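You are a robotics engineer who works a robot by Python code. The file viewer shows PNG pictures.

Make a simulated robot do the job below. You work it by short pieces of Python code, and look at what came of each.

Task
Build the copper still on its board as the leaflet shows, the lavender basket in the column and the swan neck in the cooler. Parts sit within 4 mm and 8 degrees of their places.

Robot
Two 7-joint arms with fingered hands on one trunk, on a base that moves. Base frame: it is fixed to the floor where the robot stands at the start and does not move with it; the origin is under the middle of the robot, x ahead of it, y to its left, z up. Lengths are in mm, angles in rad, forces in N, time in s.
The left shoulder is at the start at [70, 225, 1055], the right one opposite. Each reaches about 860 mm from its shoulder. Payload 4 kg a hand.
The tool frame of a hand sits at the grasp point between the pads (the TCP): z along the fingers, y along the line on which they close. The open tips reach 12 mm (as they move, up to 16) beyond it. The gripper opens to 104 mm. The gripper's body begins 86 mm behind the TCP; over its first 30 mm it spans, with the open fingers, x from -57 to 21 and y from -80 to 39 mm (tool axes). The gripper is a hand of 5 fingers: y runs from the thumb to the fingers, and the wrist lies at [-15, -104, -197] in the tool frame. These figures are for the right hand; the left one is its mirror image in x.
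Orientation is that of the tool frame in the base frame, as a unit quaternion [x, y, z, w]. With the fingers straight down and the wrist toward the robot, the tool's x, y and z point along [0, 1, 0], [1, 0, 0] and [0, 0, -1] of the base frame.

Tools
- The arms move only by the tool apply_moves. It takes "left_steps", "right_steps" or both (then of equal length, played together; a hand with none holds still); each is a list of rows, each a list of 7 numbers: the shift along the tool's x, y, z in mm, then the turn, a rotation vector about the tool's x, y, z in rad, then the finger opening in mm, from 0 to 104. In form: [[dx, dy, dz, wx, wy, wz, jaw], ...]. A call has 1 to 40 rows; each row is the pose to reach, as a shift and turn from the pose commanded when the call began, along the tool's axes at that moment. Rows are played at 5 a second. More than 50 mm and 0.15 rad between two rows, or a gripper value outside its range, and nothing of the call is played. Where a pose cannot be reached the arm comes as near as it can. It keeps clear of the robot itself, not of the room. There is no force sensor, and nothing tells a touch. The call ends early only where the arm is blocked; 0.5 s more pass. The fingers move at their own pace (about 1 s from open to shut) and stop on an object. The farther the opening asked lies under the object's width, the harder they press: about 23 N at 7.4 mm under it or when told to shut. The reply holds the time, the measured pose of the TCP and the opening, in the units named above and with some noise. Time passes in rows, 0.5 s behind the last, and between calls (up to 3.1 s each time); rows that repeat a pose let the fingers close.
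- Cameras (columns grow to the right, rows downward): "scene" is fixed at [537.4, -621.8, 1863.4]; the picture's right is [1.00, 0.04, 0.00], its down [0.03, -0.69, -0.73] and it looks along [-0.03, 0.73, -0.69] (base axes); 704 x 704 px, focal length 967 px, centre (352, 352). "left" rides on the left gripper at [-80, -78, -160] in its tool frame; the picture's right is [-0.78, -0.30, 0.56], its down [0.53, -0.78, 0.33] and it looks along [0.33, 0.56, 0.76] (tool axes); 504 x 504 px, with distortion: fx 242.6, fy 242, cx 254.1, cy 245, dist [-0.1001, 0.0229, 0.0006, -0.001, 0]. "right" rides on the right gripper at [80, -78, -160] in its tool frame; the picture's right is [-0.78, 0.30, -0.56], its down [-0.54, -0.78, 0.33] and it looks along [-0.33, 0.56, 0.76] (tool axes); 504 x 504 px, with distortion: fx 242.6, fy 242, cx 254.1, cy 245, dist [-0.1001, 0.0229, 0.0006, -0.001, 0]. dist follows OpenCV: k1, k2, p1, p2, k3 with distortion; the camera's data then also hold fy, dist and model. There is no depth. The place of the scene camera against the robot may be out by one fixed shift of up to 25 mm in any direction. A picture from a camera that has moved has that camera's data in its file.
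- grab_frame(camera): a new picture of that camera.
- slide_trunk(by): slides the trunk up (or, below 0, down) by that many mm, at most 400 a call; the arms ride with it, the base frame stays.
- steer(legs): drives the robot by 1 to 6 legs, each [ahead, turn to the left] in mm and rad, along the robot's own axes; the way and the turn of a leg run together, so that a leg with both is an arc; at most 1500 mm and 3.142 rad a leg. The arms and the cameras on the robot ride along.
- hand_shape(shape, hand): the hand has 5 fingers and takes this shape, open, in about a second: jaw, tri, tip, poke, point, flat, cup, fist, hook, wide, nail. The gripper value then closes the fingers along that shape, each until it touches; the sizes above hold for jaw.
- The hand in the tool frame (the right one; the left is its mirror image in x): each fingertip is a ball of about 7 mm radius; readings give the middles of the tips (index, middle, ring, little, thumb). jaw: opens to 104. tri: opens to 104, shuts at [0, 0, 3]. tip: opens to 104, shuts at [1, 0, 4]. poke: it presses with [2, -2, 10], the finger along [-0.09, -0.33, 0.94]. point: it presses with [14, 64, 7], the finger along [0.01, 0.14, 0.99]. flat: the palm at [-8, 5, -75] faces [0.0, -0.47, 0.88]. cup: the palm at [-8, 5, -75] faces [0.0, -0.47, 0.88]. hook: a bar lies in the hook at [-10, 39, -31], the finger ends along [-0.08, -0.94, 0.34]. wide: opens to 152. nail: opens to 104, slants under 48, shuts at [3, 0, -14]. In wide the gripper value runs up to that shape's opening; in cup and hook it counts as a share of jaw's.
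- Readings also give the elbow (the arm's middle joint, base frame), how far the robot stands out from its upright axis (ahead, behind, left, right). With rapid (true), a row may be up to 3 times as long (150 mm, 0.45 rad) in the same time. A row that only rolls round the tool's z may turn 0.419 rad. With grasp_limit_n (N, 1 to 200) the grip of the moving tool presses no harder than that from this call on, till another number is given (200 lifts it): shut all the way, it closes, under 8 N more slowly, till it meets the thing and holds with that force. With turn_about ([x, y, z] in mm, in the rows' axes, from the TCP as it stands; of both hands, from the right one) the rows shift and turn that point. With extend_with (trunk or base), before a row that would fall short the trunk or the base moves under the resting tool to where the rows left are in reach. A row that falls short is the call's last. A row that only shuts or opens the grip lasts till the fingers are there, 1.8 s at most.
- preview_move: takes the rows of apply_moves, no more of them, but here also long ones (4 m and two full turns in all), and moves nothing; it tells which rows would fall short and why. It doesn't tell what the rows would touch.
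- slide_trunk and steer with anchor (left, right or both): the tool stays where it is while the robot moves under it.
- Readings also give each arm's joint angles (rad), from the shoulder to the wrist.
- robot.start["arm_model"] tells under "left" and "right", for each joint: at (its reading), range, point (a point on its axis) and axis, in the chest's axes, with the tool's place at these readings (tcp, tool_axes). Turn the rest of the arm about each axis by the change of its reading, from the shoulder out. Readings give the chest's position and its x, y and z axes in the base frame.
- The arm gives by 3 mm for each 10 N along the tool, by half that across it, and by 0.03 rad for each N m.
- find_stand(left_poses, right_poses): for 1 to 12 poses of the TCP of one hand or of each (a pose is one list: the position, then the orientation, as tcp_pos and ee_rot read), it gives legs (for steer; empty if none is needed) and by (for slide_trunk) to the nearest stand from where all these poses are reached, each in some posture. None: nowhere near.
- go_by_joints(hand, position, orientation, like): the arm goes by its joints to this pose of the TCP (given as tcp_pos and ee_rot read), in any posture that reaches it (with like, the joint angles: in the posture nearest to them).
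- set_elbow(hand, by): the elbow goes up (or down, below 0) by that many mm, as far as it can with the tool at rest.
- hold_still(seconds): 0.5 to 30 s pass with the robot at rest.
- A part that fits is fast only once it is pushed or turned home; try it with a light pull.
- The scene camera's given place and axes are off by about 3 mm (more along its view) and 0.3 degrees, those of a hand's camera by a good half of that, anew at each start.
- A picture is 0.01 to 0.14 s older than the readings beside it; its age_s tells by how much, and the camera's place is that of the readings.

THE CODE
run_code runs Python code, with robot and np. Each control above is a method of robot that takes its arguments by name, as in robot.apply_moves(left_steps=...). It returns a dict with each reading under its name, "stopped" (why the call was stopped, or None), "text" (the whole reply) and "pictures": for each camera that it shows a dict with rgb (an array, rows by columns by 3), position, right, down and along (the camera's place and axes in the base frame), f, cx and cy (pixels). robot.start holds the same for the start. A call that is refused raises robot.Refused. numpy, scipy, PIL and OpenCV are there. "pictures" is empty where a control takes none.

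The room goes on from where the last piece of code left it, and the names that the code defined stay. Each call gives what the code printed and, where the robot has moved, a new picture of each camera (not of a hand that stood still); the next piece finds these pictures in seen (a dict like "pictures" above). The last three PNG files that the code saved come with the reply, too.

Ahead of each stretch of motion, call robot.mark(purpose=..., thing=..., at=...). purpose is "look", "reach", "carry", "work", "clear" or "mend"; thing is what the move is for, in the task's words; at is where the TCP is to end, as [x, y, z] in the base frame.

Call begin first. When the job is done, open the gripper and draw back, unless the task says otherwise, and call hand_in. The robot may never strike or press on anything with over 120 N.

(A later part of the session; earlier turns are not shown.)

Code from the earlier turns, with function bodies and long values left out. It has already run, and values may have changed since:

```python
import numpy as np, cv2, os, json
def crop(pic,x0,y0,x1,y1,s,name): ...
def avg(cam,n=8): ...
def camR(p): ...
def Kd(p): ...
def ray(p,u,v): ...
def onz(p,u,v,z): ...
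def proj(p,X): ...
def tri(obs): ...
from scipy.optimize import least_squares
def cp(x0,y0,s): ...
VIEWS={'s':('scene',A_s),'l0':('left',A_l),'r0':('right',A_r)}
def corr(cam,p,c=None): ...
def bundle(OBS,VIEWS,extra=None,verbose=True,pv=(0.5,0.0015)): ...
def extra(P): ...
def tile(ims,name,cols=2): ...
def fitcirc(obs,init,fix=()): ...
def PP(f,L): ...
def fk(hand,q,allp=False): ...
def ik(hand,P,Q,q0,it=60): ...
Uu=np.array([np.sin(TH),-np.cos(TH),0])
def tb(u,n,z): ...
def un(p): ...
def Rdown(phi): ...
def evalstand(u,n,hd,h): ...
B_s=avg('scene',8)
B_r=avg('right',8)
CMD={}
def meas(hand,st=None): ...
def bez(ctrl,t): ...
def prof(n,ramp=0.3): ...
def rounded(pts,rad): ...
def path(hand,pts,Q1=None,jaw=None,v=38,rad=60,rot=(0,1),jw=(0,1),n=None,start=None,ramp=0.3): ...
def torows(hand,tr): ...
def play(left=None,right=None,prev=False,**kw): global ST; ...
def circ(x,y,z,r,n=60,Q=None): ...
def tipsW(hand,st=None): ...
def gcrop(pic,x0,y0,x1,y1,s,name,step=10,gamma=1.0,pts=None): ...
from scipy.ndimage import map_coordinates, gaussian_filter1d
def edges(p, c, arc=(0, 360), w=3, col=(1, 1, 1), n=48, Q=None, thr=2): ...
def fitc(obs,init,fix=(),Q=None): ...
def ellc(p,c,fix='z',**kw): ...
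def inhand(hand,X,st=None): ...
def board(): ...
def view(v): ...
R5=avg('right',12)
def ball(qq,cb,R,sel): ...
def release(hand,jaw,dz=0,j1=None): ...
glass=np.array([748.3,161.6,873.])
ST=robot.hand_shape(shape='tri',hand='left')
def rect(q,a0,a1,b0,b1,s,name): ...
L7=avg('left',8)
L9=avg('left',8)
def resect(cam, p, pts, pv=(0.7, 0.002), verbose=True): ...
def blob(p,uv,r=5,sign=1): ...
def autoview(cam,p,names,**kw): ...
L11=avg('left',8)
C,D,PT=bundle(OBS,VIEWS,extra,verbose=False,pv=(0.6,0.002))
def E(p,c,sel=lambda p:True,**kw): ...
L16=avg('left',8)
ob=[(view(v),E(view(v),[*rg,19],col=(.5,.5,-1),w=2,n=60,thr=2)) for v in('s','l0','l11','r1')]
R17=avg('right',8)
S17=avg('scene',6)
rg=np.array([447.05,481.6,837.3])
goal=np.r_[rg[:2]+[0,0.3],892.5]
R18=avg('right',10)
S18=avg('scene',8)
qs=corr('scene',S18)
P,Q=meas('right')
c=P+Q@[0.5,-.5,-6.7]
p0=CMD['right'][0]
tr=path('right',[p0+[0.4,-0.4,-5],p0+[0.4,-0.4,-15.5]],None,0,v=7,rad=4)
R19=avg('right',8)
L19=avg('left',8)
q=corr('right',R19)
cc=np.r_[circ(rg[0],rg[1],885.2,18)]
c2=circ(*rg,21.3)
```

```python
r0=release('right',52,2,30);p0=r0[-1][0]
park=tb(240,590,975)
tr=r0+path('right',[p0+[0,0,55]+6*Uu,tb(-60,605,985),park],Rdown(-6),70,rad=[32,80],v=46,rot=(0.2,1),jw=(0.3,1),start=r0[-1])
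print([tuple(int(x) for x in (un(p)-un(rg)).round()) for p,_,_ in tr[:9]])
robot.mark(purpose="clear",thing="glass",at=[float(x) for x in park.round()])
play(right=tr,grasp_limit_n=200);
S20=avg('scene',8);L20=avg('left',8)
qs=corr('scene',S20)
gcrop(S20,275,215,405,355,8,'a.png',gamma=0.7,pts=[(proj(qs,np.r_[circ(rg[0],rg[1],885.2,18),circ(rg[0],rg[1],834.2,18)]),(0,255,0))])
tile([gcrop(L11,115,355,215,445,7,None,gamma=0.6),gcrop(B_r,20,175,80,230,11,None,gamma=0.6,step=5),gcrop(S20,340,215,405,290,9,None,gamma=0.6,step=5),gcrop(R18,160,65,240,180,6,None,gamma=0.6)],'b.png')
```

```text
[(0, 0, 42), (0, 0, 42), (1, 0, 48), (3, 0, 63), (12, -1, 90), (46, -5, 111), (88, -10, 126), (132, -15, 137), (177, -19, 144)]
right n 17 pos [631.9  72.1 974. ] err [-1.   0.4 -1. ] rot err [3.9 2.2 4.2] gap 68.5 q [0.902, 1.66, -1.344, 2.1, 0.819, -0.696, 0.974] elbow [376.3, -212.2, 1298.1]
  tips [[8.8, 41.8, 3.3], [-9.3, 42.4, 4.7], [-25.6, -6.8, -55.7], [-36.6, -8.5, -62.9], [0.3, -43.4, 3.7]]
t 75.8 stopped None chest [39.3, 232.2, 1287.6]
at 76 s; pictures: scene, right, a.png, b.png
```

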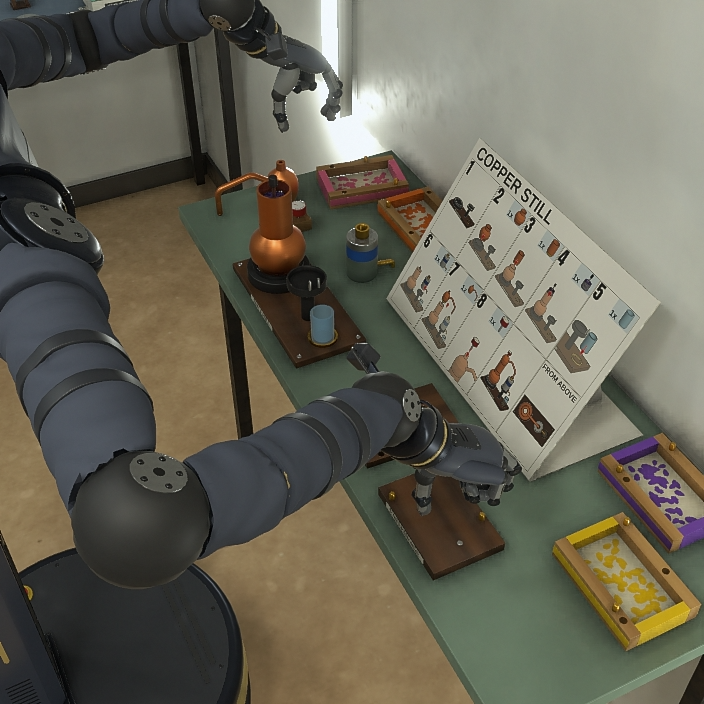

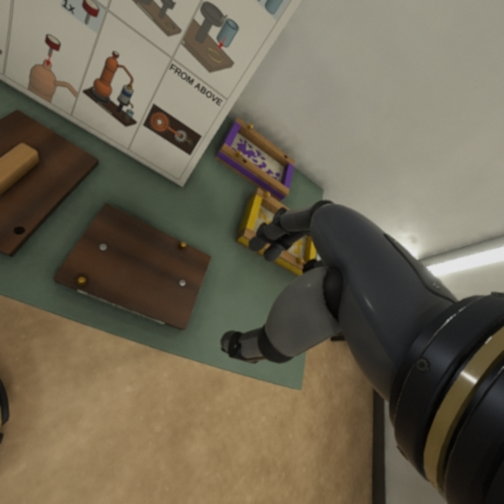

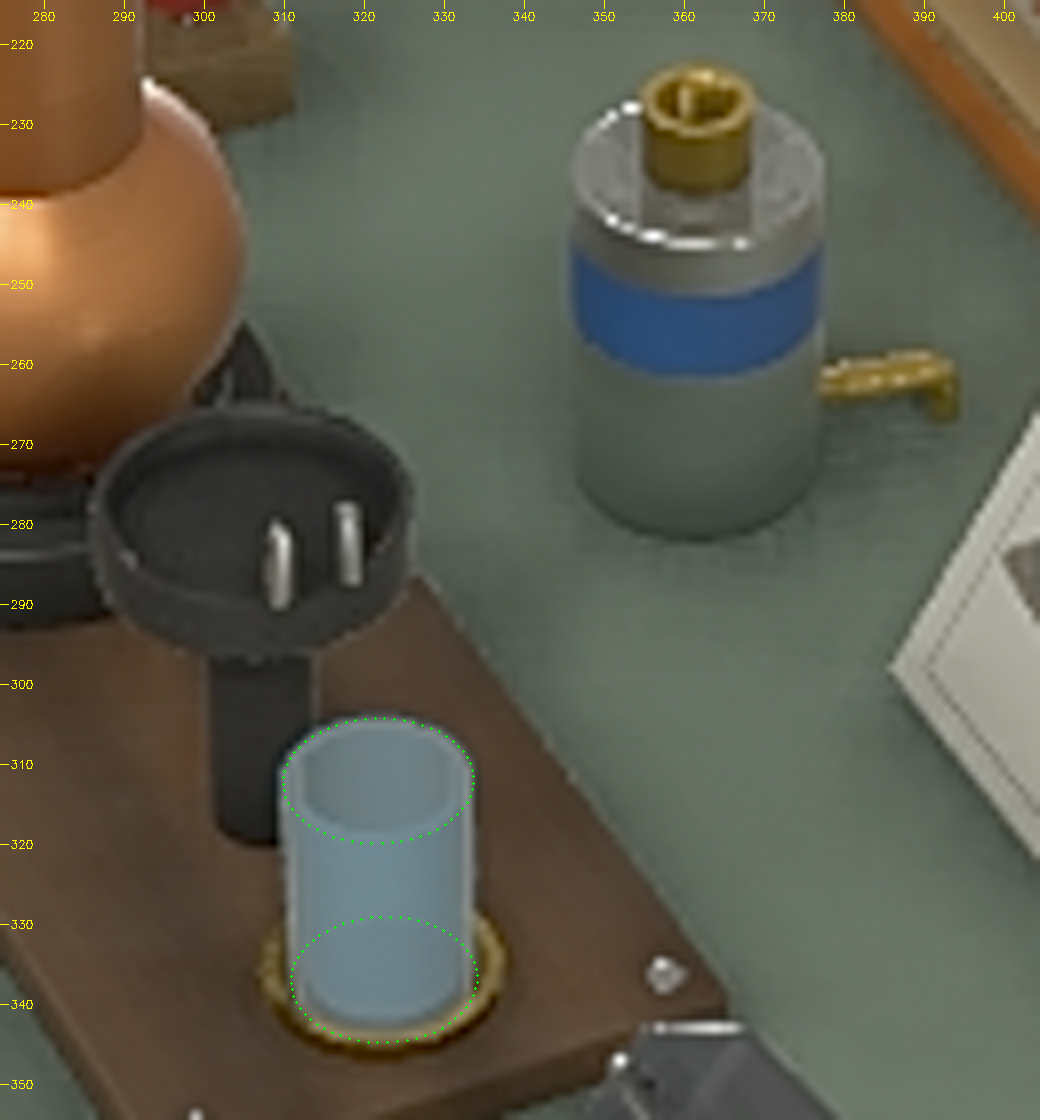

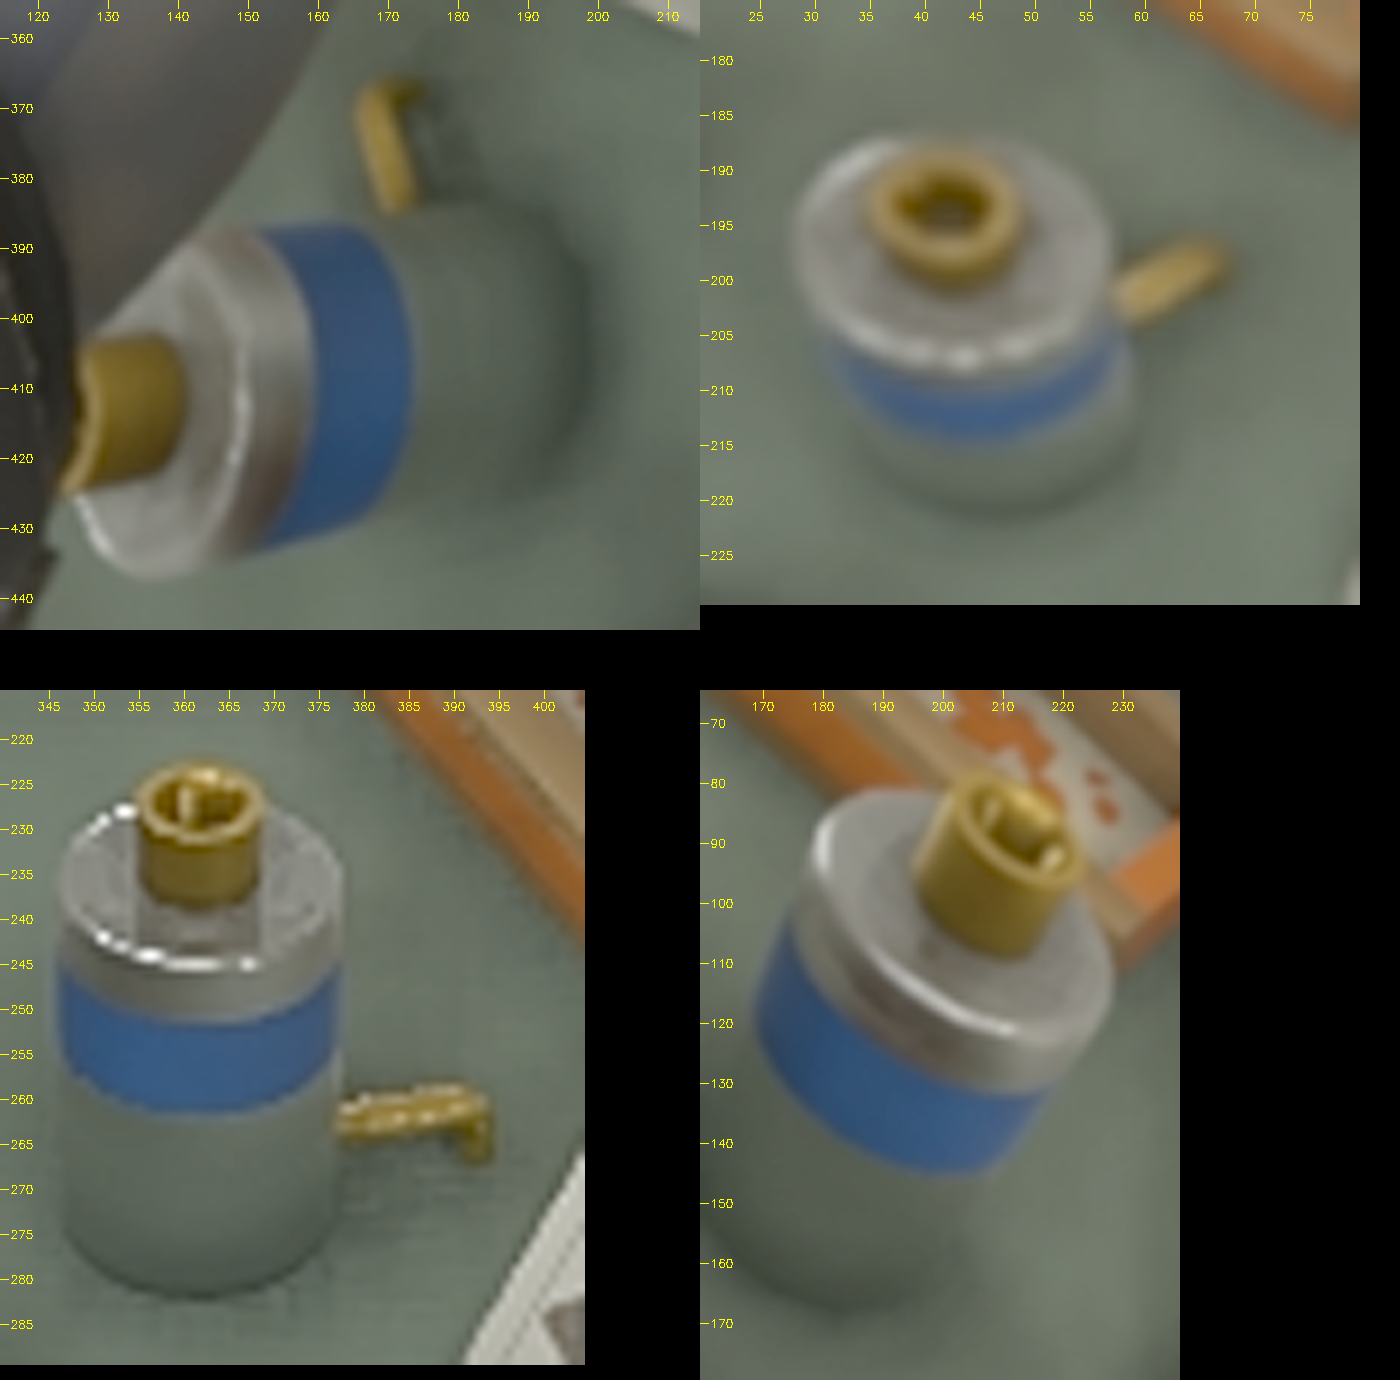

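```python
ck=PT['coolsock'].copy();print(ck)
ob=[(view('l11'),cp(115,355,7),[(398,205),(374,110)]),(view('r1'),cp(20,175,11),[(425,302),(505,262)]),(corr('scene',S20),cp(340,215,9),[(345,428),(465,412)])]
def res(x):
    r=[]
    for q,f,L in ob:
        a,b=proj(q,[[ck[0]+d*np.cos(x[0]),ck[1]+d*np.sin(x[0]),x[1]] for d in(25,55)]);t=(b-a)/np.linalg.norm(b-a)
        r+=[(np.array(f(*p))-a)@[t[1],-t[0]] for p in L]
    return r
s=least_squares(res,[0.3,838]);print('spout',np.degrees(s.x[0]),s.x[1],s.fun);sp_ang=np.degrees(s.x[0])
bc,bu=board();bang=np.degrees(np.arctan2(bu[1],bu[0]));print('board',bang,'turn',bang-sp_ang)
st=np.r_[(bc+46.5*bu)[:2],912.]
VIEWS['l16']=('left',L16)
qs_=[view('s'),view('l0'),view('r4'),view('r5'),view('r1'),resect('left',L9,autoview('left',L9,['scA','scB','scC']))]
ob=[(q,E(q,[*st,28],col=(1,1,1),w=2,n=90,thr=3)) for q in qs_];stc=fitc(ob,[*st,28]);print('dish inner rim',stc)
for q,e in ob: print(fitc([(q,e)],stc[0],'z'))
print('pins',PT['pin1'],PT['pin2'],np.degrees(np.arctan2(*((PT['pin1']+PT['pin2'])/2-stc[0][:3])[1::-1])))
cP=np.array(ST['chest position']);cR=np.array(ST['chest axes']).T
def armpts(hand,P,Q,q0):
    q,e,m=ik(hand,cR.T@(P-cP),cR.T@Q,q0);_,_,pts,_=fk(hand,q,True);return q,e,m,pts@cR.T+cP
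for phi in(25,35,42):
    q,e,m,pts=armpts('left',ck+[0,0,-24],Rdown(phi),ST['left_joint angles']);print(phi,q,round(e,1),round(m,2),un(pts[3]),un(pts[5]))
play(left=path('left',[ck+[0,0,130],ck+[0,0,28],ck+[0,0,-24]],Rdown(36),74,rad=60),prev=True);
```

```text
[500.81  658.28  916.238]
spout 16.984111770914037 837.886797648476 [-0.092 -0.368  0.53  -0.018  0.347 -0.006]
board -61.48223150734492 turn -78.46634327825896
resect [ 0.232  0.094  0.266 -1.498 -0.456 -3.368] [-0.4 -0.2  0.1  0.   0.3  0.2]
dish inner rim (array([420.93, 529.62, 913.3 ,  28.  ]), 0.35, 430)
(array([421.95, 529.47, 913.3 ,  29.11]), 0.2, 84)
(array([420.36, 529.81, 913.3 ,  27.85]), 0.17, 71)
(array([421.61, 529.34, 913.3 ,  27.87]), 0.21, 62)
(array([420.68, 529.27, 913.3 ,  27.83]), 0.2, 55)
(array([421.23, 529.24, 913.3 ,  28.1 ]), 0.16, 81)
(array([420.89, 529.93, 913.3 ,  27.84]), 0.18, 77)
pins [428.05  500.991 929.655] [440.403 507.378 929.496] -62.40068034677592
25 [ 0.88   0.424 -1.166  1.484  0.316 -1.437  1.369] 0.0 0.57 [-538.978  446.745 1097.314] [-307.522  653.806 1089.54 ]
35 [ 0.899  0.373 -1.18   1.434  0.3   -1.542  1.517] 0.0 0.47 [-523.323  455.239 1098.36 ] [-290.45   660.663 1089.534]
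42 [ 0.914  0.336 -1.186  1.39   0.298 -1.611  1.615] 0.0 0.4 [-511.621  461.155 1099.662] [-279.333  667.18  1089.531]
9 rows: every row is in reach
left fingertips at the last pose, as now bent (base frame): [[525.0, 686.0, 888.0], [509.0, 693.0, 888.0], [475.0, 661.0, 948.0], [465.0, 664.0, 954.0], [485.0, 622.0, 889.0]]
at 76 s; pictures: scene
```

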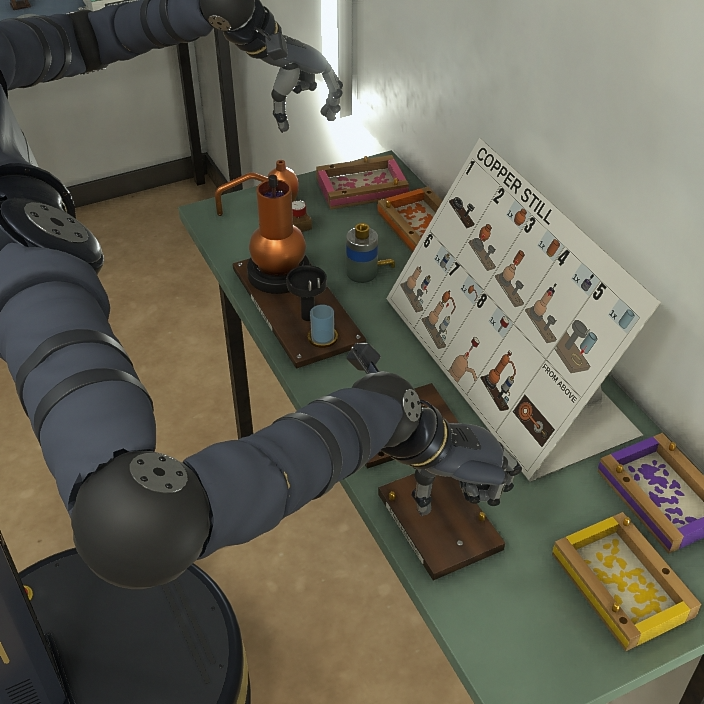

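```python
robot.mark(purpose="reach",thing="cooler",at=[501,658,893])
off=np.array([-1.0,-2.2,0.3])
tr=path('left',[ck+[-3,2,150],ck+[0,0,24]-off],Rdown(36),74,rad=75,v=40,rot=(0,0.75))
play(left=tr);
L21=avg('left',10);S21=avg('scene',6);ST21=ST
q=corr('left',L21);allp=np.array(list(PT.values()))
cc=np.r_[circ(*ck,8.4,30),circ(ck[0],ck[1],900,26),circ(ck[0],ck[1],822,26),[[ck[0]+d*np.cos(np.radians(sp_ang)),ck[1]+d*np.sin(np.radians(sp_ang)),838] for d in range(26,56,3)]]
gcrop(L21,215,215,355,355,7,'a.png',gamma=0.7,pts=[(proj(q,allp),(255,0,0)),(proj(q,cc),(0,255,0)),(proj(q,tipsW('left')),(0,255,255))]);
```

```text
left n 10 pos [502.2 658.1 939.3] err [ 0.4 -2.4 -0.6] rot err [ 2.  -0.4 -4.4] gap 71.0 q [0.929, 0.372, -1.107, 1.501, 0.311, -1.653, 1.468] elbow [156.1, 682.5, 1105.9]
  tips [[-8.5, 43.4, 4.6], [8.9, 43.0, 2.8], [25.6, -7.1, -56.3], [36.5, -7.4, -62.0], [0.9, -43.9, 3.1]]
t 78.3 stopped None chest [39.7, 231.2, 1287.6]
at 78 s; pictures: scene, left, a.png
```

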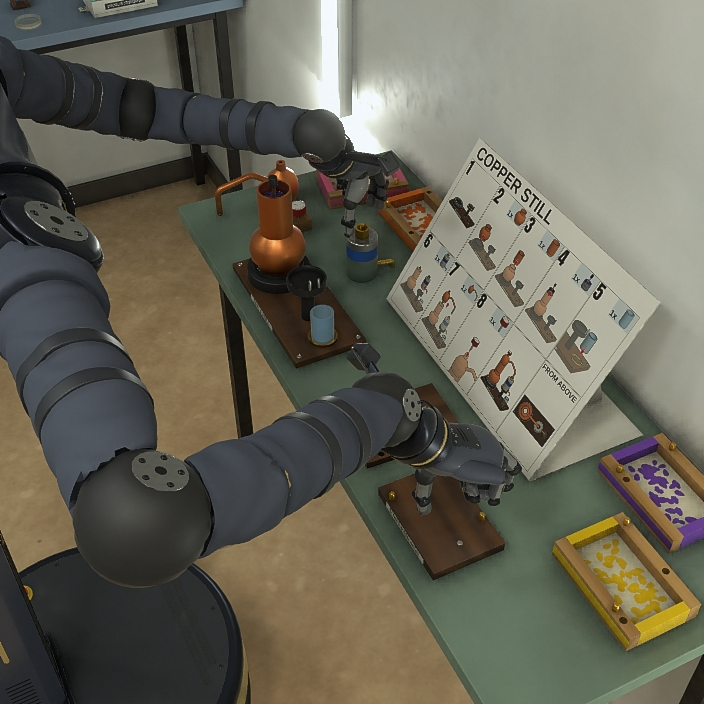

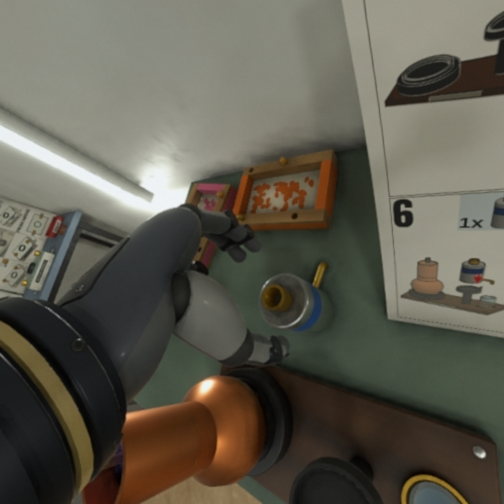

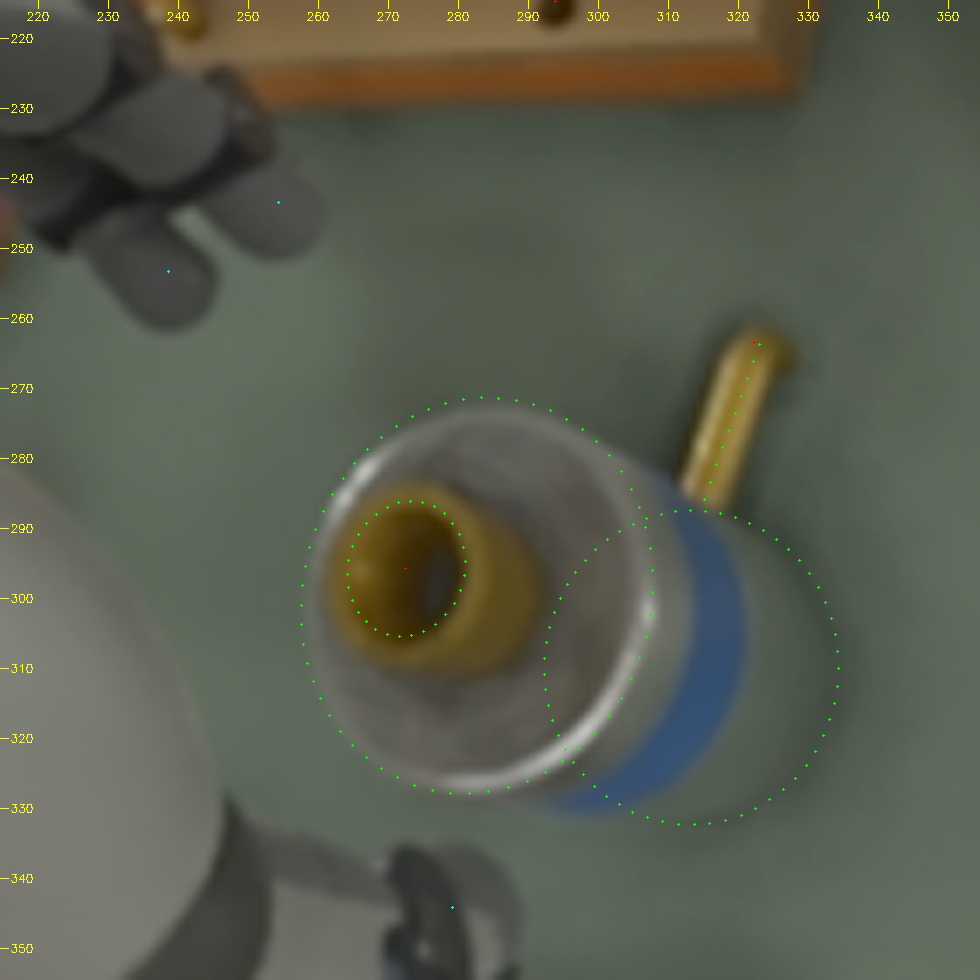

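```python
p0=CMD['left'][0]
tr=path('left',[np.r_[p0[:2]+[-0.9,0.3],891]],None,66,v=18)
tr.append([tr[-1][0],tr[-1][1],0])
play(left=tr);
L22=avg('left',10);S22=avg('scene',8);ST22=ST
q=corr('left',L22);qs=corr('scene',S22)
tile([gcrop(L22,205,225,335,345,6,None,gamma=0.7,pts=[(proj(q,cc),(0,255,0))]),gcrop(S22,330,200,405,290,8,None,gamma=0.7,pts=[(proj(qs,cc),(0,255,0))])],'a.png')
```

```text
left n 5 pos [500.3 658.5 889.3] err [-0.6 -2.3 -1.7] rot err [ 2.4  1.5 -4.4] gap 44.5 q [0.864, 0.354, -1.129, 1.421, 0.253, -1.552, 1.492] elbow [149.8, 668.3, 1090.8]
  tips [[-9.4, 28.3, 3.8], [9.0, 28.8, 2.6], [25.0, -7.1, -58.8], [36.2, -8.6, -64.7], [-0.6, -29.6, 2.8]]
t 80.7 stopped None chest [39.8, 230.9, 1287.6]
at 81 s; pictures: scene, left, a.png
```

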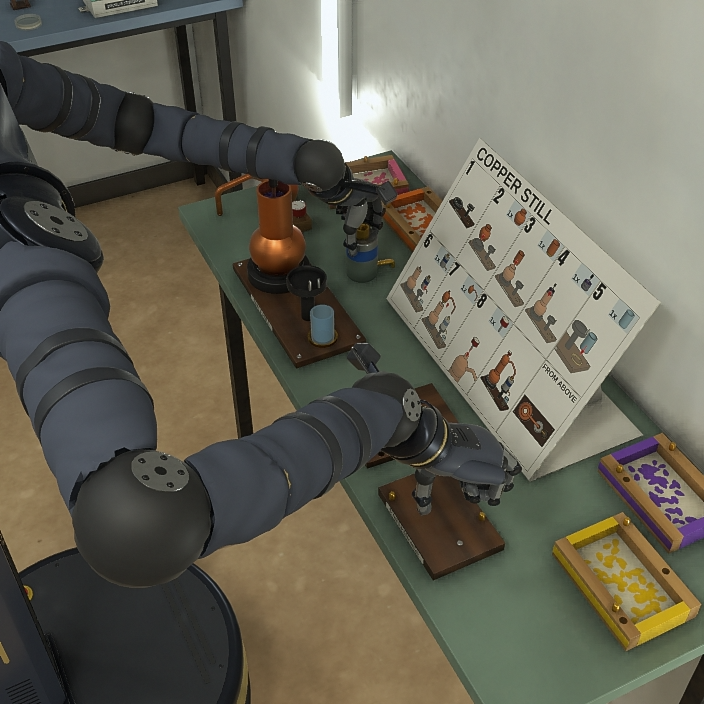

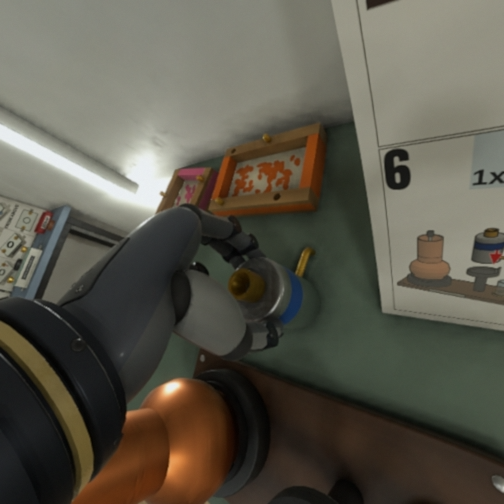

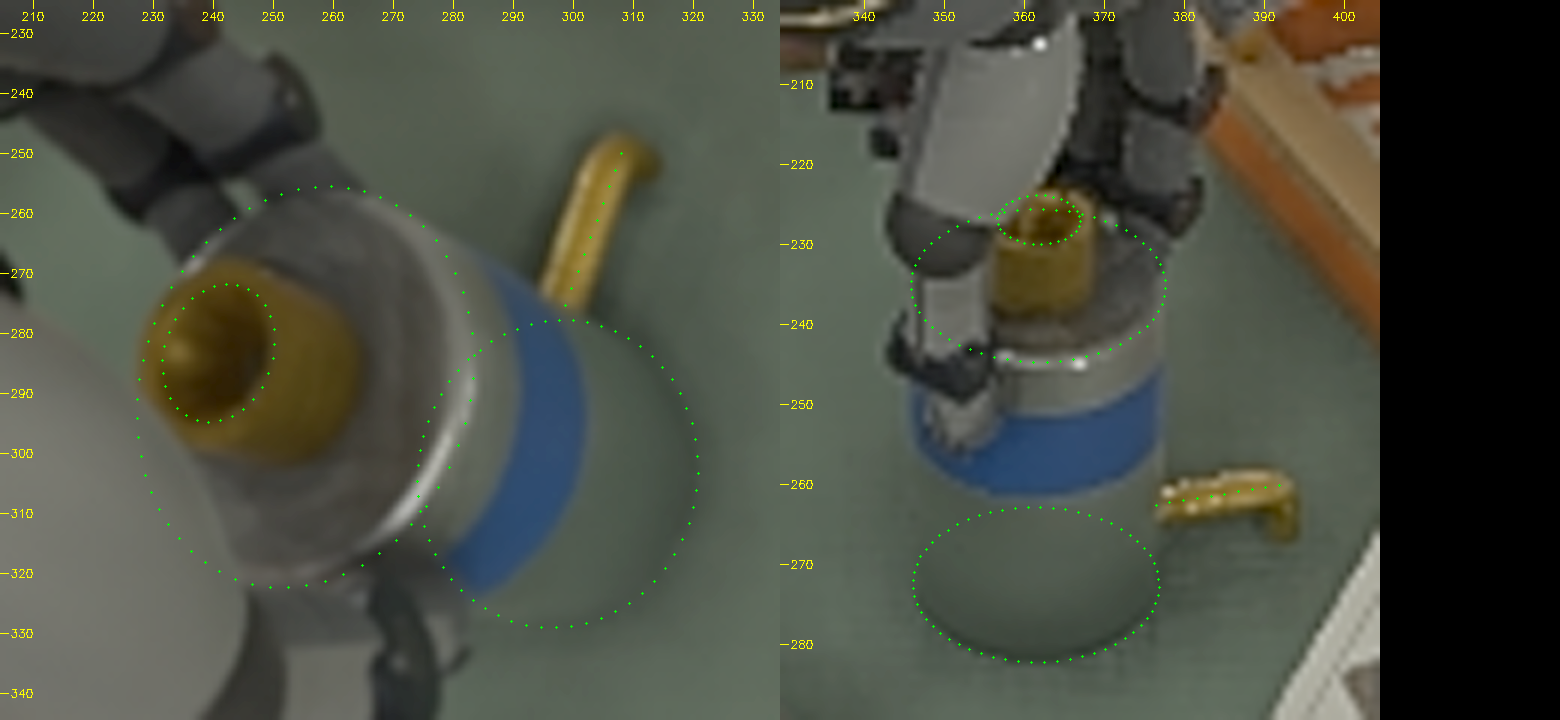

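```python
stc=np.array([420.9,529.6,913.3]);p0=CMD['left'][0]
goal=np.r_[stc[:2]+[0.3,2.0],1005]
tr=path('left',[np.r_[p0[:2],1045],np.r_[goal[:2],1045],goal],Rdown(-43),0,rad=[80,38],v=34,rot=(0.08,0.92))
print([(round(np.linalg.norm((p-stc)[:2])),round(p[2]-68)) for p,_,_ in tr])
play(left=tr,prev=True)
robot.mark(purpose="carry",thing="cooler",at=[421,530,975])
play(left=tr);
L23=avg('left',10);S23=avg('scene',10);ST23=ST
q=corr('left',L23);qs=corr('scene',S23);allp=np.array(list(PT.values()))
P,Q=meas('left');c=P+Q@[0,0,-10];print(c)
def cooler_model(c,ang):
    return np.r_[circ(*c,26),circ(c[0],c[1],c[2]-78,26),circ(c[0],c[1],c[2]+16.2,8.4,30),[[c[0]+d*np.cos(np.radians(ang)),c[1]+d*np.sin(np.radians(ang)),c[2]-62] for d in range(26,56,3)]]
cc=cooler_model(c,bang);c2=circ(*stc,28)
gcrop(L23,215,225,355,355,7,'a.png',gamma=0.6,pts=[(proj(q,cc),(0,255,0)),(proj(q,c2),(0,255,255)),(proj(q,allp),(255,0,0))])
gcrop(S23,270,195,345,305,10,'b.png',gamma=0.6,step=5,pts=[(proj(qs,cc),(0,255,0)),(proj(qs,c2),(0,255,255))]);
```

```text
[(154, 825), (154, 829), (154, 837), (154, 848), (154, 863), (154, 880), (154, 899), (152, 918), (148, 936), (139, 952), (125, 965), (108, 973), (90, 976), (71, 977), (52, 977), (34, 977), (17, 972), (7, 961), (3, 951), (2, 943), (2, 939), (2, 937)]
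22 rows: every row is in reach
left fingertips at the last pose, as now bent (base frame): [[447.0, 514.0, 1001.0], [451.0, 531.0, 1002.0], [421.0, 555.0, 1063.0], [422.0, 566.0, 1069.0], [392.0, 537.0, 1002.0]]
left n 22 pos [ 421.6  530.3 1003.8] err [ 0.4 -1.3 -1.2] rot err [-1.2  1.6  0.3] gap 39.8 q [0.942, 0.696, -1.108, 2.049, 0.902, -1.21, 0.429] elbow [73.7, 743.2, 1137.7]
  tips [[-9.4, 28.3, 3.8], [9.0, 27.4, 4.7], [26.2, -4.3, -66.4], [37.0, -6.0, -71.2], [-1.6, -29.4, 3.6]]
t 85.5 stopped None chest [40.0, 232.2, 1287.3]
[ 421.616  530.312 1013.8  ]
at 86 s; pictures: scene, left, a.png, b.png
```

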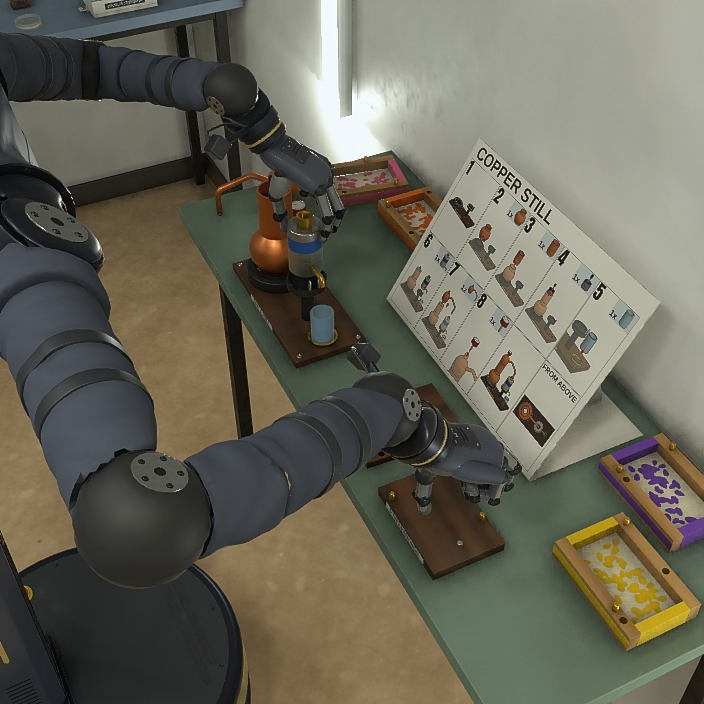

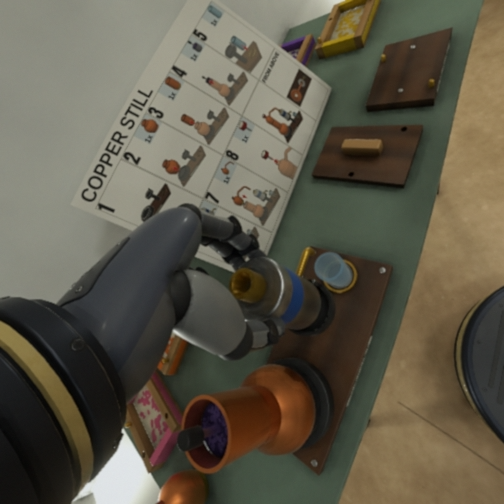

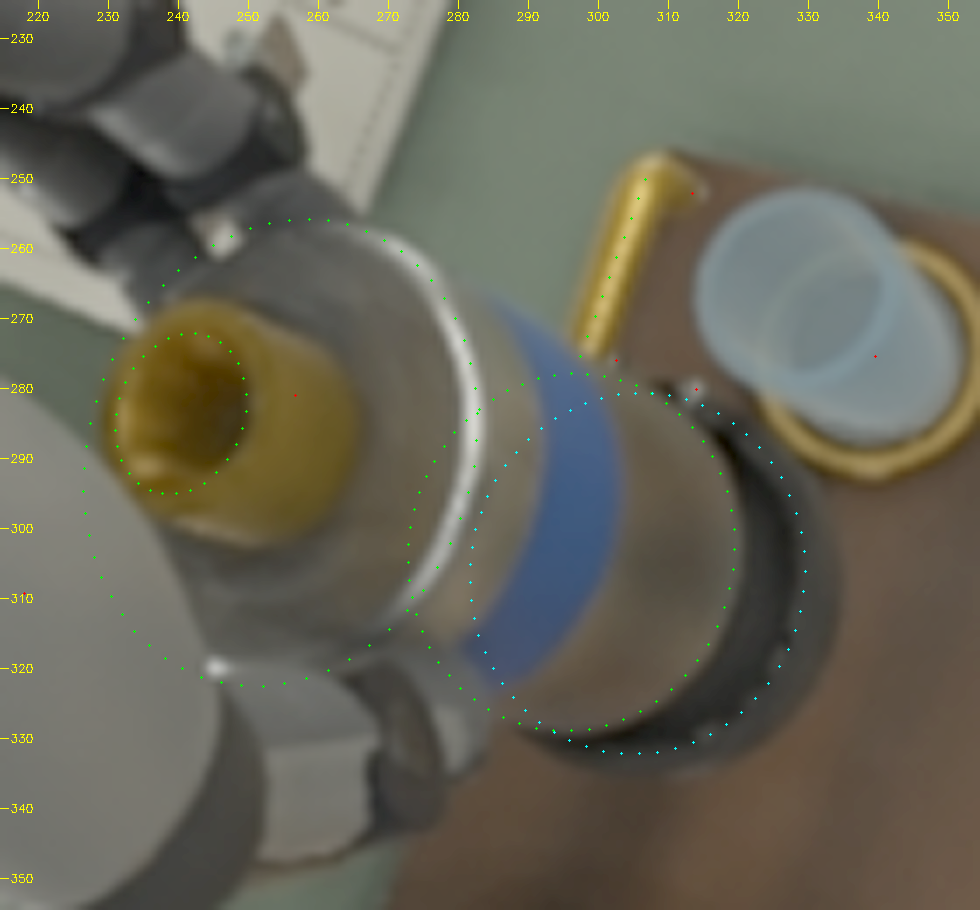

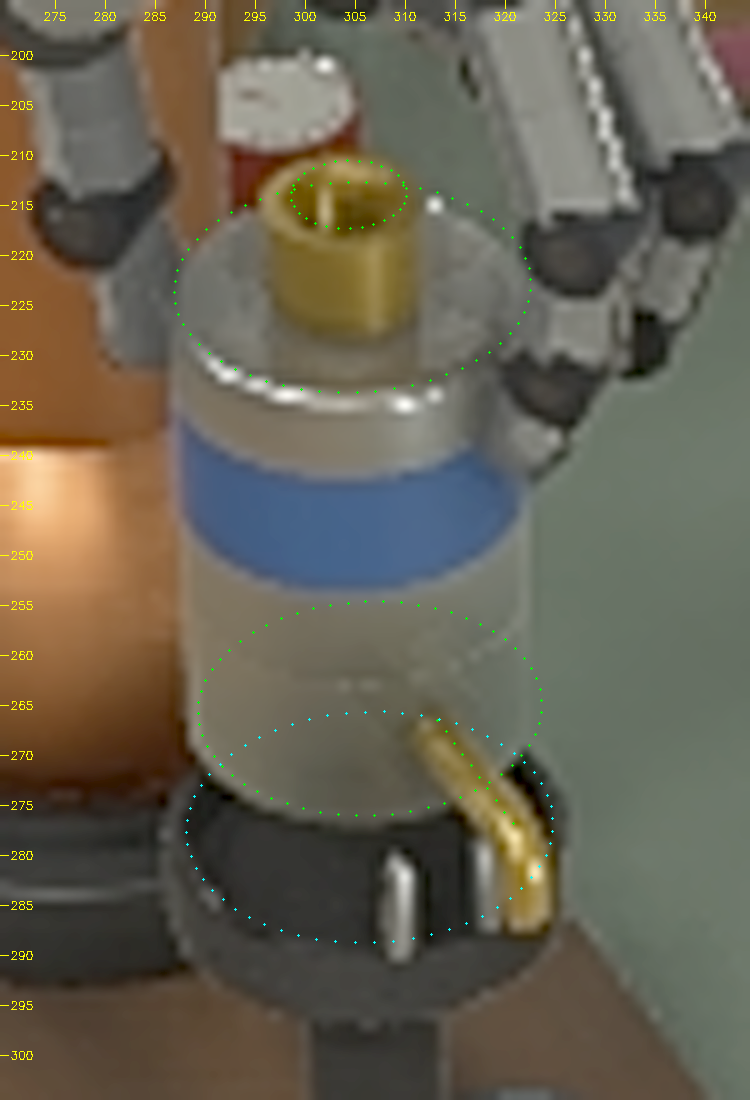

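```python
q=resect('left',L23,autoview('left',L23,['scA','scC'])+[(PT['pin1'],cp(215,225,7)(694,389)),(PT['h1'],blob(L23,proj(corr('left',L23),PT['h1'])[0],3,-1)),(PT['h2'],blob(L23,proj(corr('left',L23),PT['h2'])[0],3,-1))])
cb=np.array([420.5,529.5,935.8])
e1=E(q,[*cb,26],lambda p:(p[0]>313 and p[1]>286) or (p[1]>322 and p[0]>292),col=(-1,-1,-1),w=2.5,n=120,thr=4);e2=E(qs,[*cb,26],lambda p:p[1]>271 and p[0]<313,col=(-1,-1,-1),w=2,n=120,thr=4)
print('bot L',fitc([(q,e1)],[*cb,26],'zr'),'S',fitc([(qs,e2)],[*cb,26],'zr'),'both',fitc([(q,e1),(qs,e2)],[*cb,26],'r'),fitc([(q,e1),(qs,e2)],[*cb,26]))
e1=E(q,[*stc,28],lambda p:p[0]>318 or p[1]>329,col=(1,1,1),w=2,n=120,thr=3);print('dish L',fitc([(q,e1)],[*stc,28],'zr'))
cs_=np.array([421,530,1030.])
print('socket',fitc([(q,E(q,[*cs_,8.4],col=(1,1,0),w=3)),(qs,E(qs,[*cs_,8.4],col=(1,1,0),w=2))],[*cs_,8.4]))
f=cp(215,225,7);g=cp(270,195,10)
for d,(a,b) in {'root':(f(593,345),g(432,732)),'bend':(f(645,180),g(528,862))}.items(): print(d,tri([(q,*a),(qs,*b)]))
ob=[(q,f,[(594,345),(637,200)]),(qs,g,[(437,740),(510,830)])]
ck=np.array([420.6,529.4,0]);s=least_squares(res,[-1.07,952]);print('spout',np.degrees(s.x[0]),s.x[1],s.fun)
```

```text
resect [ 0.28  -0.03   0.532 -0.167  0.928  0.48 ] [-0.2 -0.2  0.1 -0.  -0.1 -0.   0.1  0.3  0.2  0.1]
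bot L (array([420.63, 529.2 , 935.8 ,  26.  ]), 0.08, 46) S (array([420.72, 528.15, 935.8 ,  26.  ]), 0.07, 29) both (array([420.9 , 529.4 , 934.75,  26.  ]), 0.1, 75) (array([421.11, 529.47, 934.84,  26.2 ]), 0.09, 75)
dish L (array([421.34, 530.4 , 913.3 ,  28.  ]), 0.49, 51)
socket (array([ 420.84,  530.17, 1027.97,    7.67]), 0.53, 79)
root (array([433.502, 504.716, 951.73 ]), [0.1, 0.1])
bend (array([449.524, 483.634, 945.157]), [0.7, 0.7])
spout -57.83640412699007 947.0916084088425 [ 0.027  0.156  0.047 -0.294]
at 86 s; pictures: none, as the robot has not moved
```

```python
def ridge(p,a,b,n=7,w=5,col=(.5,.5,-1)):
    im=p['rgb'].astype(float)@np.array(col);a=np.array(a);b=np.array(b);t=(b-a)/np.linalg.norm(b-a);nn=np.array([t[1],-t[0]]);s=np.arange(-w,w+.01,.1);out=[]
    for k in np.linspace(0,1,n):
        c=a+(b-a)*k;v=map_coordinates(im,[c[1]+s*nn[1],c[0]+s*nn[0]],order=1);g=gaussian_filter1d(v,5,order=1)
        h=len(s)//2;i=np.argmax(g[:h]);j=h+np.argmin(g[h:]);out.append(c+nn*(s[i]+s[j])/2)
    return out
q21=resect('left',L21,[(PT['scB'],blob(L21,proj(corr('left',L21),PT['scB'])[0],8)),(PT['ohole'],cp(215,215,7)(555,6)),(PT['coolsock'],ellc(corr('left',L21),[*PT['coolsock'],8.4],col=(1,1,0),w=3)[0])])
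f21=cp(215,215,7)
G0=[(view('l11'),ridge(L11,cp(115,355,7)(396,195),cp(115,355,7)(375,115))),(corr('scene',S20),ridge(S20,cp(340,215,9)(352,428),cp(340,215,9)(450,413),w=4)),(q21,ridge(L21,f21(707,480),f21(742,375),w=6))]
G1=[(q,ridge(L23,f(597,335),f(634,210),w=6)),(qs,ridge(S23,g(445,750),g(505,825),w=4))]
def res2(x):
    r=[]
    for G,c,ang in((G0,np.r_[PT['coolsock'][:2],822.2],x[0]),(G1,np.array([420.8,529.4,934.9]),x[1])):
        for qq,pts in G:
            a,b=proj(qq,[c+[d*np.cos(ang),d*np.sin(ang),h] for d,h in((26,x[2]),(55,x[3]))]);t=(b-a)/np.linalg.norm(b-a)
            r+=[(p-a)@[t[1],-t[0]] for p in pts]
    return np.array(r)
s=least_squares(res2,[0.3,-1.07,17,14],loss='soft_l1',f_scale=.3);print(np.degrees(s.x[:2]),s.x[2:],np.round(s.fun,1))
print('tip',tri([(q,*f(684,187)),(qs,*g(528,912))]))
for z in(934,938,942): p=onz(qs,*g(528,912),z);print(z,p,np.degrees(np.arctan2(p[1]-529.4,p[0]-420.8)),np.hypot(p[1]-529.4,p[0]-420.8))
```

```text
resect [ 0.187 -0.472  0.89   1.438 -0.323 -2.188] [ 0.  -0.2  0.2 -0.  -0.1  0.2]
[ 20.014 -58.227] [14.255 12.882] [-0.1 -0.  -0.1 -0.  -0.1 -0.1 -0.   0.1  0.1  0.1  0.1 -0.   0.1  0.1  0.   0.   0.1  0.1 -0.  -0.1 -0.   0.1  0.2  0.2  0.1  0.2  0.1  0.1 -0.5 -0.5 -0.5
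 -0.5 -0.2 -0.2 -0.1]
tip (array([449.029, 480.89 , 937.37 ]), [0.0, 0.0])
934 [448.677 484.958 934.   ] -57.9011575875388 52.462205249563056
938 [449.09  480.125 938.   ] -60.13907570301537 56.81878050856005
942 [449.502 475.292 942.   ] -62.05579175417346 61.24963822440064
at 86 s; pictures: none, as the robot has not moved
```

```python
p0=CMD['left'][0]
tr=path('left',[p0+[0.1,0.3,-6],p0+[0.1,0.3,-29.5]],Rdown(-45.9),0,v=8,rad=5,rot=(0,0.35))
play(left=tr);
L24=avg('left',8);S24=avg('scene',8)
q=corr('left',L24);qs=corr('scene',S24)
cc=cooler_model(np.array([420.9,529.6,985]),bang)
tile([gcrop(L24,215,225,355,355,5.5,None,gamma=0.6),gcrop(S24,275,215,345,325,8,None,gamma=0.6,step=5,pts=[(proj(qs,cc[:60]),(0,255,0))])],'a.png')
```

```text
left n 6 pos [421.9 530.4 976.4] err [ 0.6 -1.5  0.9] rot err [-1.2  1.6 -1.9] gap 39.7 q [0.897, 0.702, -1.133, 2.009, 0.895, -1.133, 0.346] elbow [67.2, 739.2, 1131.3]
  tips [[-9.4, 28.3, 3.8], [9.0, 27.4, 4.7], [26.2, -4.3, -66.4], [37.0, -6.0, -71.2], [-1.6, -29.4, 3.6]]
t 87.0 stopped None chest [39.6, 232.1, 1287.4]
at 87 s; pictures: scene, left, a.png
```

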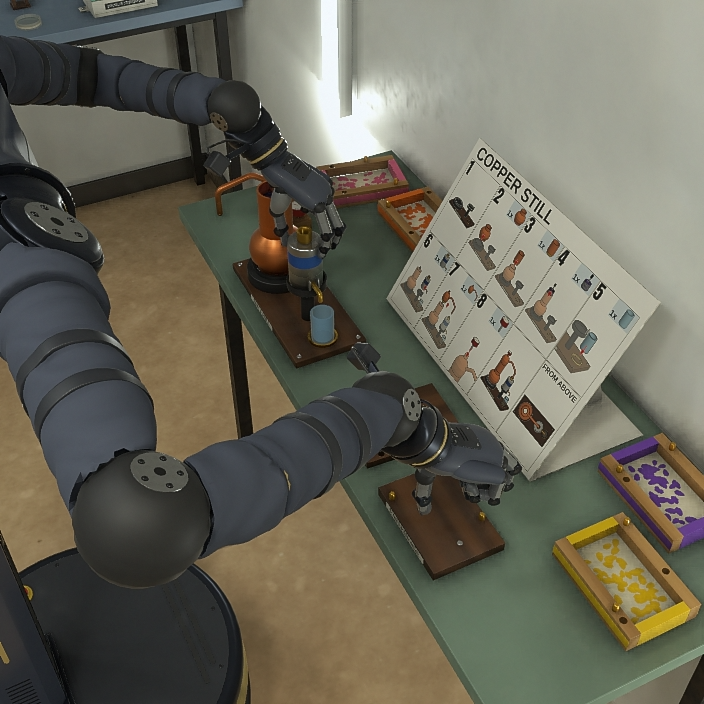

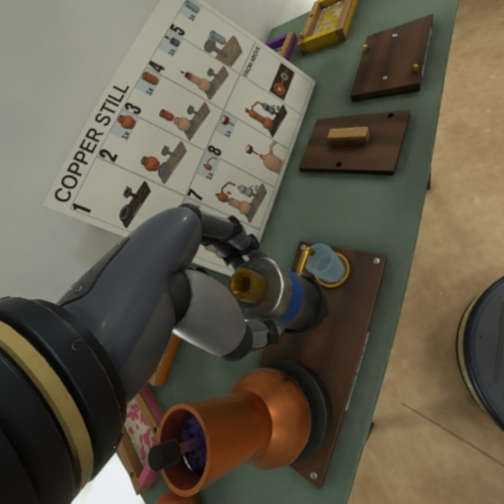

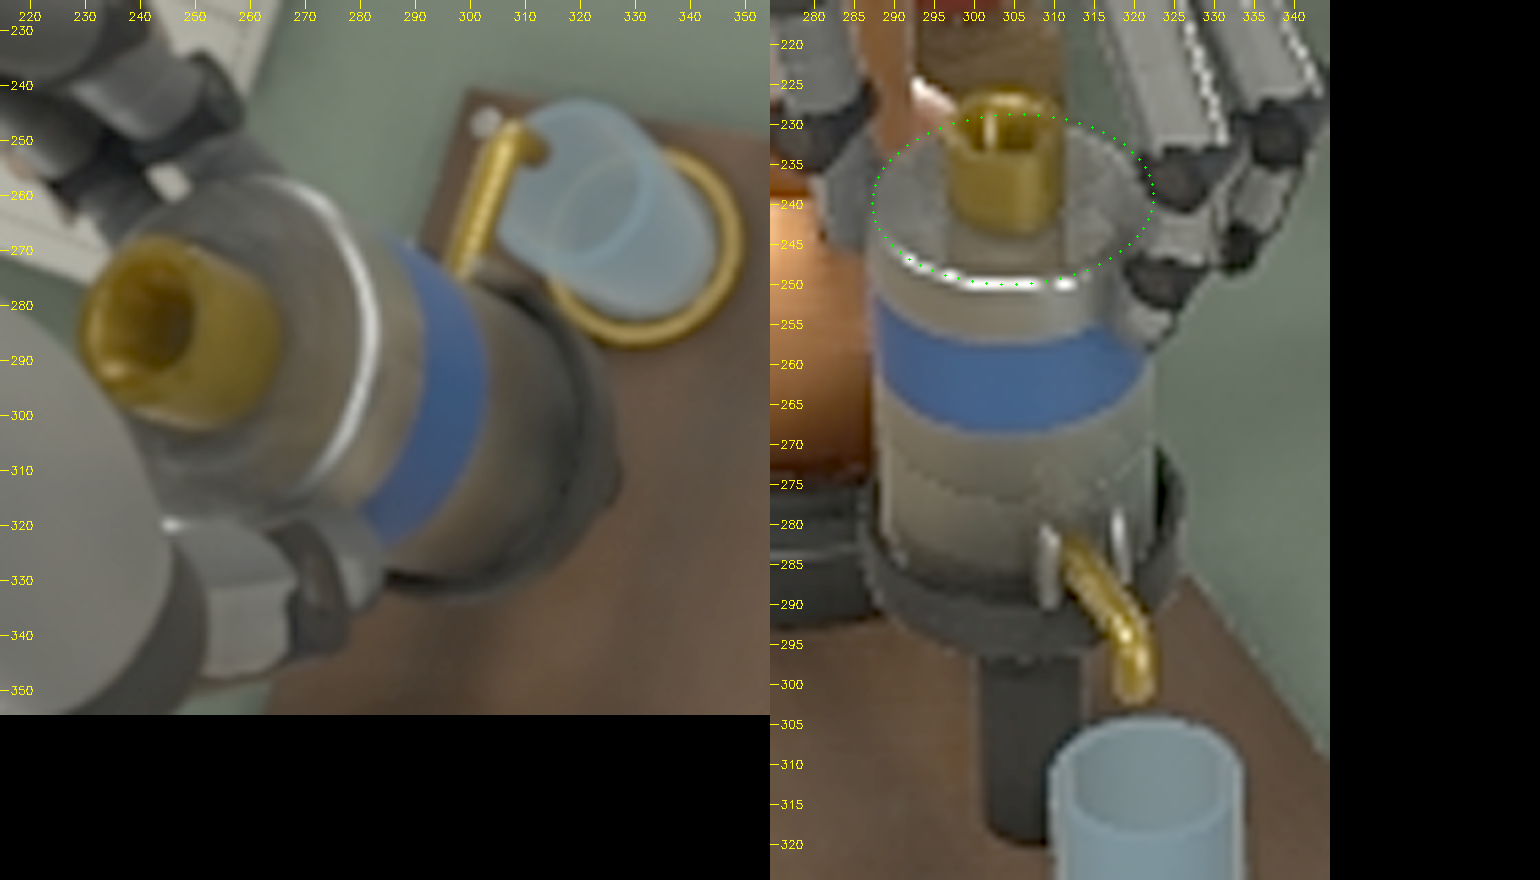

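```python
ht=PT['headtop'].copy();ne=PT['neckend'];print(ht,ne,np.degrees(np.arctan2(*(ne-ht)[1::-1])),np.linalg.norm((ne-ht)[:2]))
qs=corr('scene',B_s);g=cp(205,150,10)
prof_=[]
for X,Y in [(800,185),(850,205),(890,235),(920,275),(936,320),(938,360),(932,410),(920,450),(903,485),(715,190),(670,218),(640,262),(612,350),(614,400),(630,450),(655,495),(668,525)]:
    o,r=ray(qs,*g(X,Y));d=ht[:2]-o[:2];t=d@r[:2]/(r[:2]@r[:2]);p=o+t*r;prof_.append((round(np.linalg.norm(p[:2]-ht[:2]),1),round(p[2],1)))
print(prof_)
cc=np.concatenate([circ(ht[0],ht[1],z,r,40) for z,r in((822,21.5),(834,27.5),(850,29.5),(862,29.5),(903.4,8))])
tile([gcrop(B_s,255,152,310,215,10,None,gamma=0.7,step=5,pts=[(proj(qs,cc),(0,255,0))]),gcrop(R5,185,105,250,175,9,None,gamma=0.7,pts=[(proj(view('r5'),cc),(0,255,0))]),gcrop(L7,158,350,240,415,7,None,gamma=0.7,pts=[(proj(view('l7'),cc),(0,255,0))])],'a.png',3)
cP=np.array(ST['chest position']);cR=np.array(ST['chest axes']).T
for al in(15,25,35):
    for nm,P,phi in(('pick',ht+[0,0,-47],al-95),('high',np.array([364.5,635.3,1100]),al),('place',np.array([364.5,635.3,1025]),al)):
        q,e,m,pts=armpts('left',P,Rdown(phi),ST['left_joint angles']);print(al,nm,q,round(e,1),round(m,2),un(pts[3]))
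```

```text
[347.131 865.759 903.913] [236.648 818.569 822.385] -156.8713164278562 120.1391850452283
[(np.float64(6.6), np.float64(890.0)), (np.float64(15.4), np.float64(885.4)), (np.float64(22.3), np.float64(878.8)), (np.float64(27.4), np.float64(870.1)), (np.float64(29.9), np.float64(860.4)), (np.float64(30.0), np.float64(851.7)), (np.float64(28.5), np.float64(840.9)), (np.float64(25.9), np.float64(832.2)), (np.float64(22.5), np.float64(824.6)), (np.float64(8.7), np.float64(889.8)), (np.float64(17.1), np.float64(884.5)), (np.float64(23.0), np.float64(875.6)), (np.float64(29.2), np.float64(857.3)), (np.float64(29.5), np.float64(846.5)), (np.float64(27.3), np.float64(835.4)), (np.float64(23.3), np.float64(825.1)), (np.float64(21.3), np.float64(818.3))]
15 pick [ 0.962  0.648 -0.858  0.529  1.718 -1.416 -1.794] 0.0 0.49 [-606.453  432.863 1142.504]
15 high [ 1.52   0.898 -1.478  2.245  0.933 -1.622  1.537] 0.0 0.27 [-664.721  421.124 1278.1  ]
15 place [ 1.15   0.877 -1.329  2.221  0.661 -1.617  1.483] 0.0 0.29 [-659.943  408.47  1199.727]
25 pick [ 0.867  0.731 -0.818  0.726  1.728 -1.287 -1.57 ] 0.0 0.69 [-627.792  405.115 1132.735]
25 high [ 1.642  0.836 -1.616  2.221  0.981 -1.682  1.759] 0.0 0.29 [-650.824  436.262 1303.415]
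25 place [ 1.253  0.826 -1.445  2.198  0.694 -1.713  1.699] 0.0 0.29 [-648.265  427.963 1215.516]
35 pick [ 0.791  0.796 -0.798  0.881  1.719 -1.152 -1.357] 0.0 0.85 [-643.47   382.056 1127.886]
35 high [ 1.761  0.763 -1.749  2.184  1.065 -1.718  1.973] 0.0 0.29 [-633.643  449.535 1331.586]
35 place [ 1.365  0.768 -1.566  2.161  0.769 -1.783  1.918] 0.0 0.22 [-634.641  447.162 1236.146]
at 87 s; pictures: a.png
```

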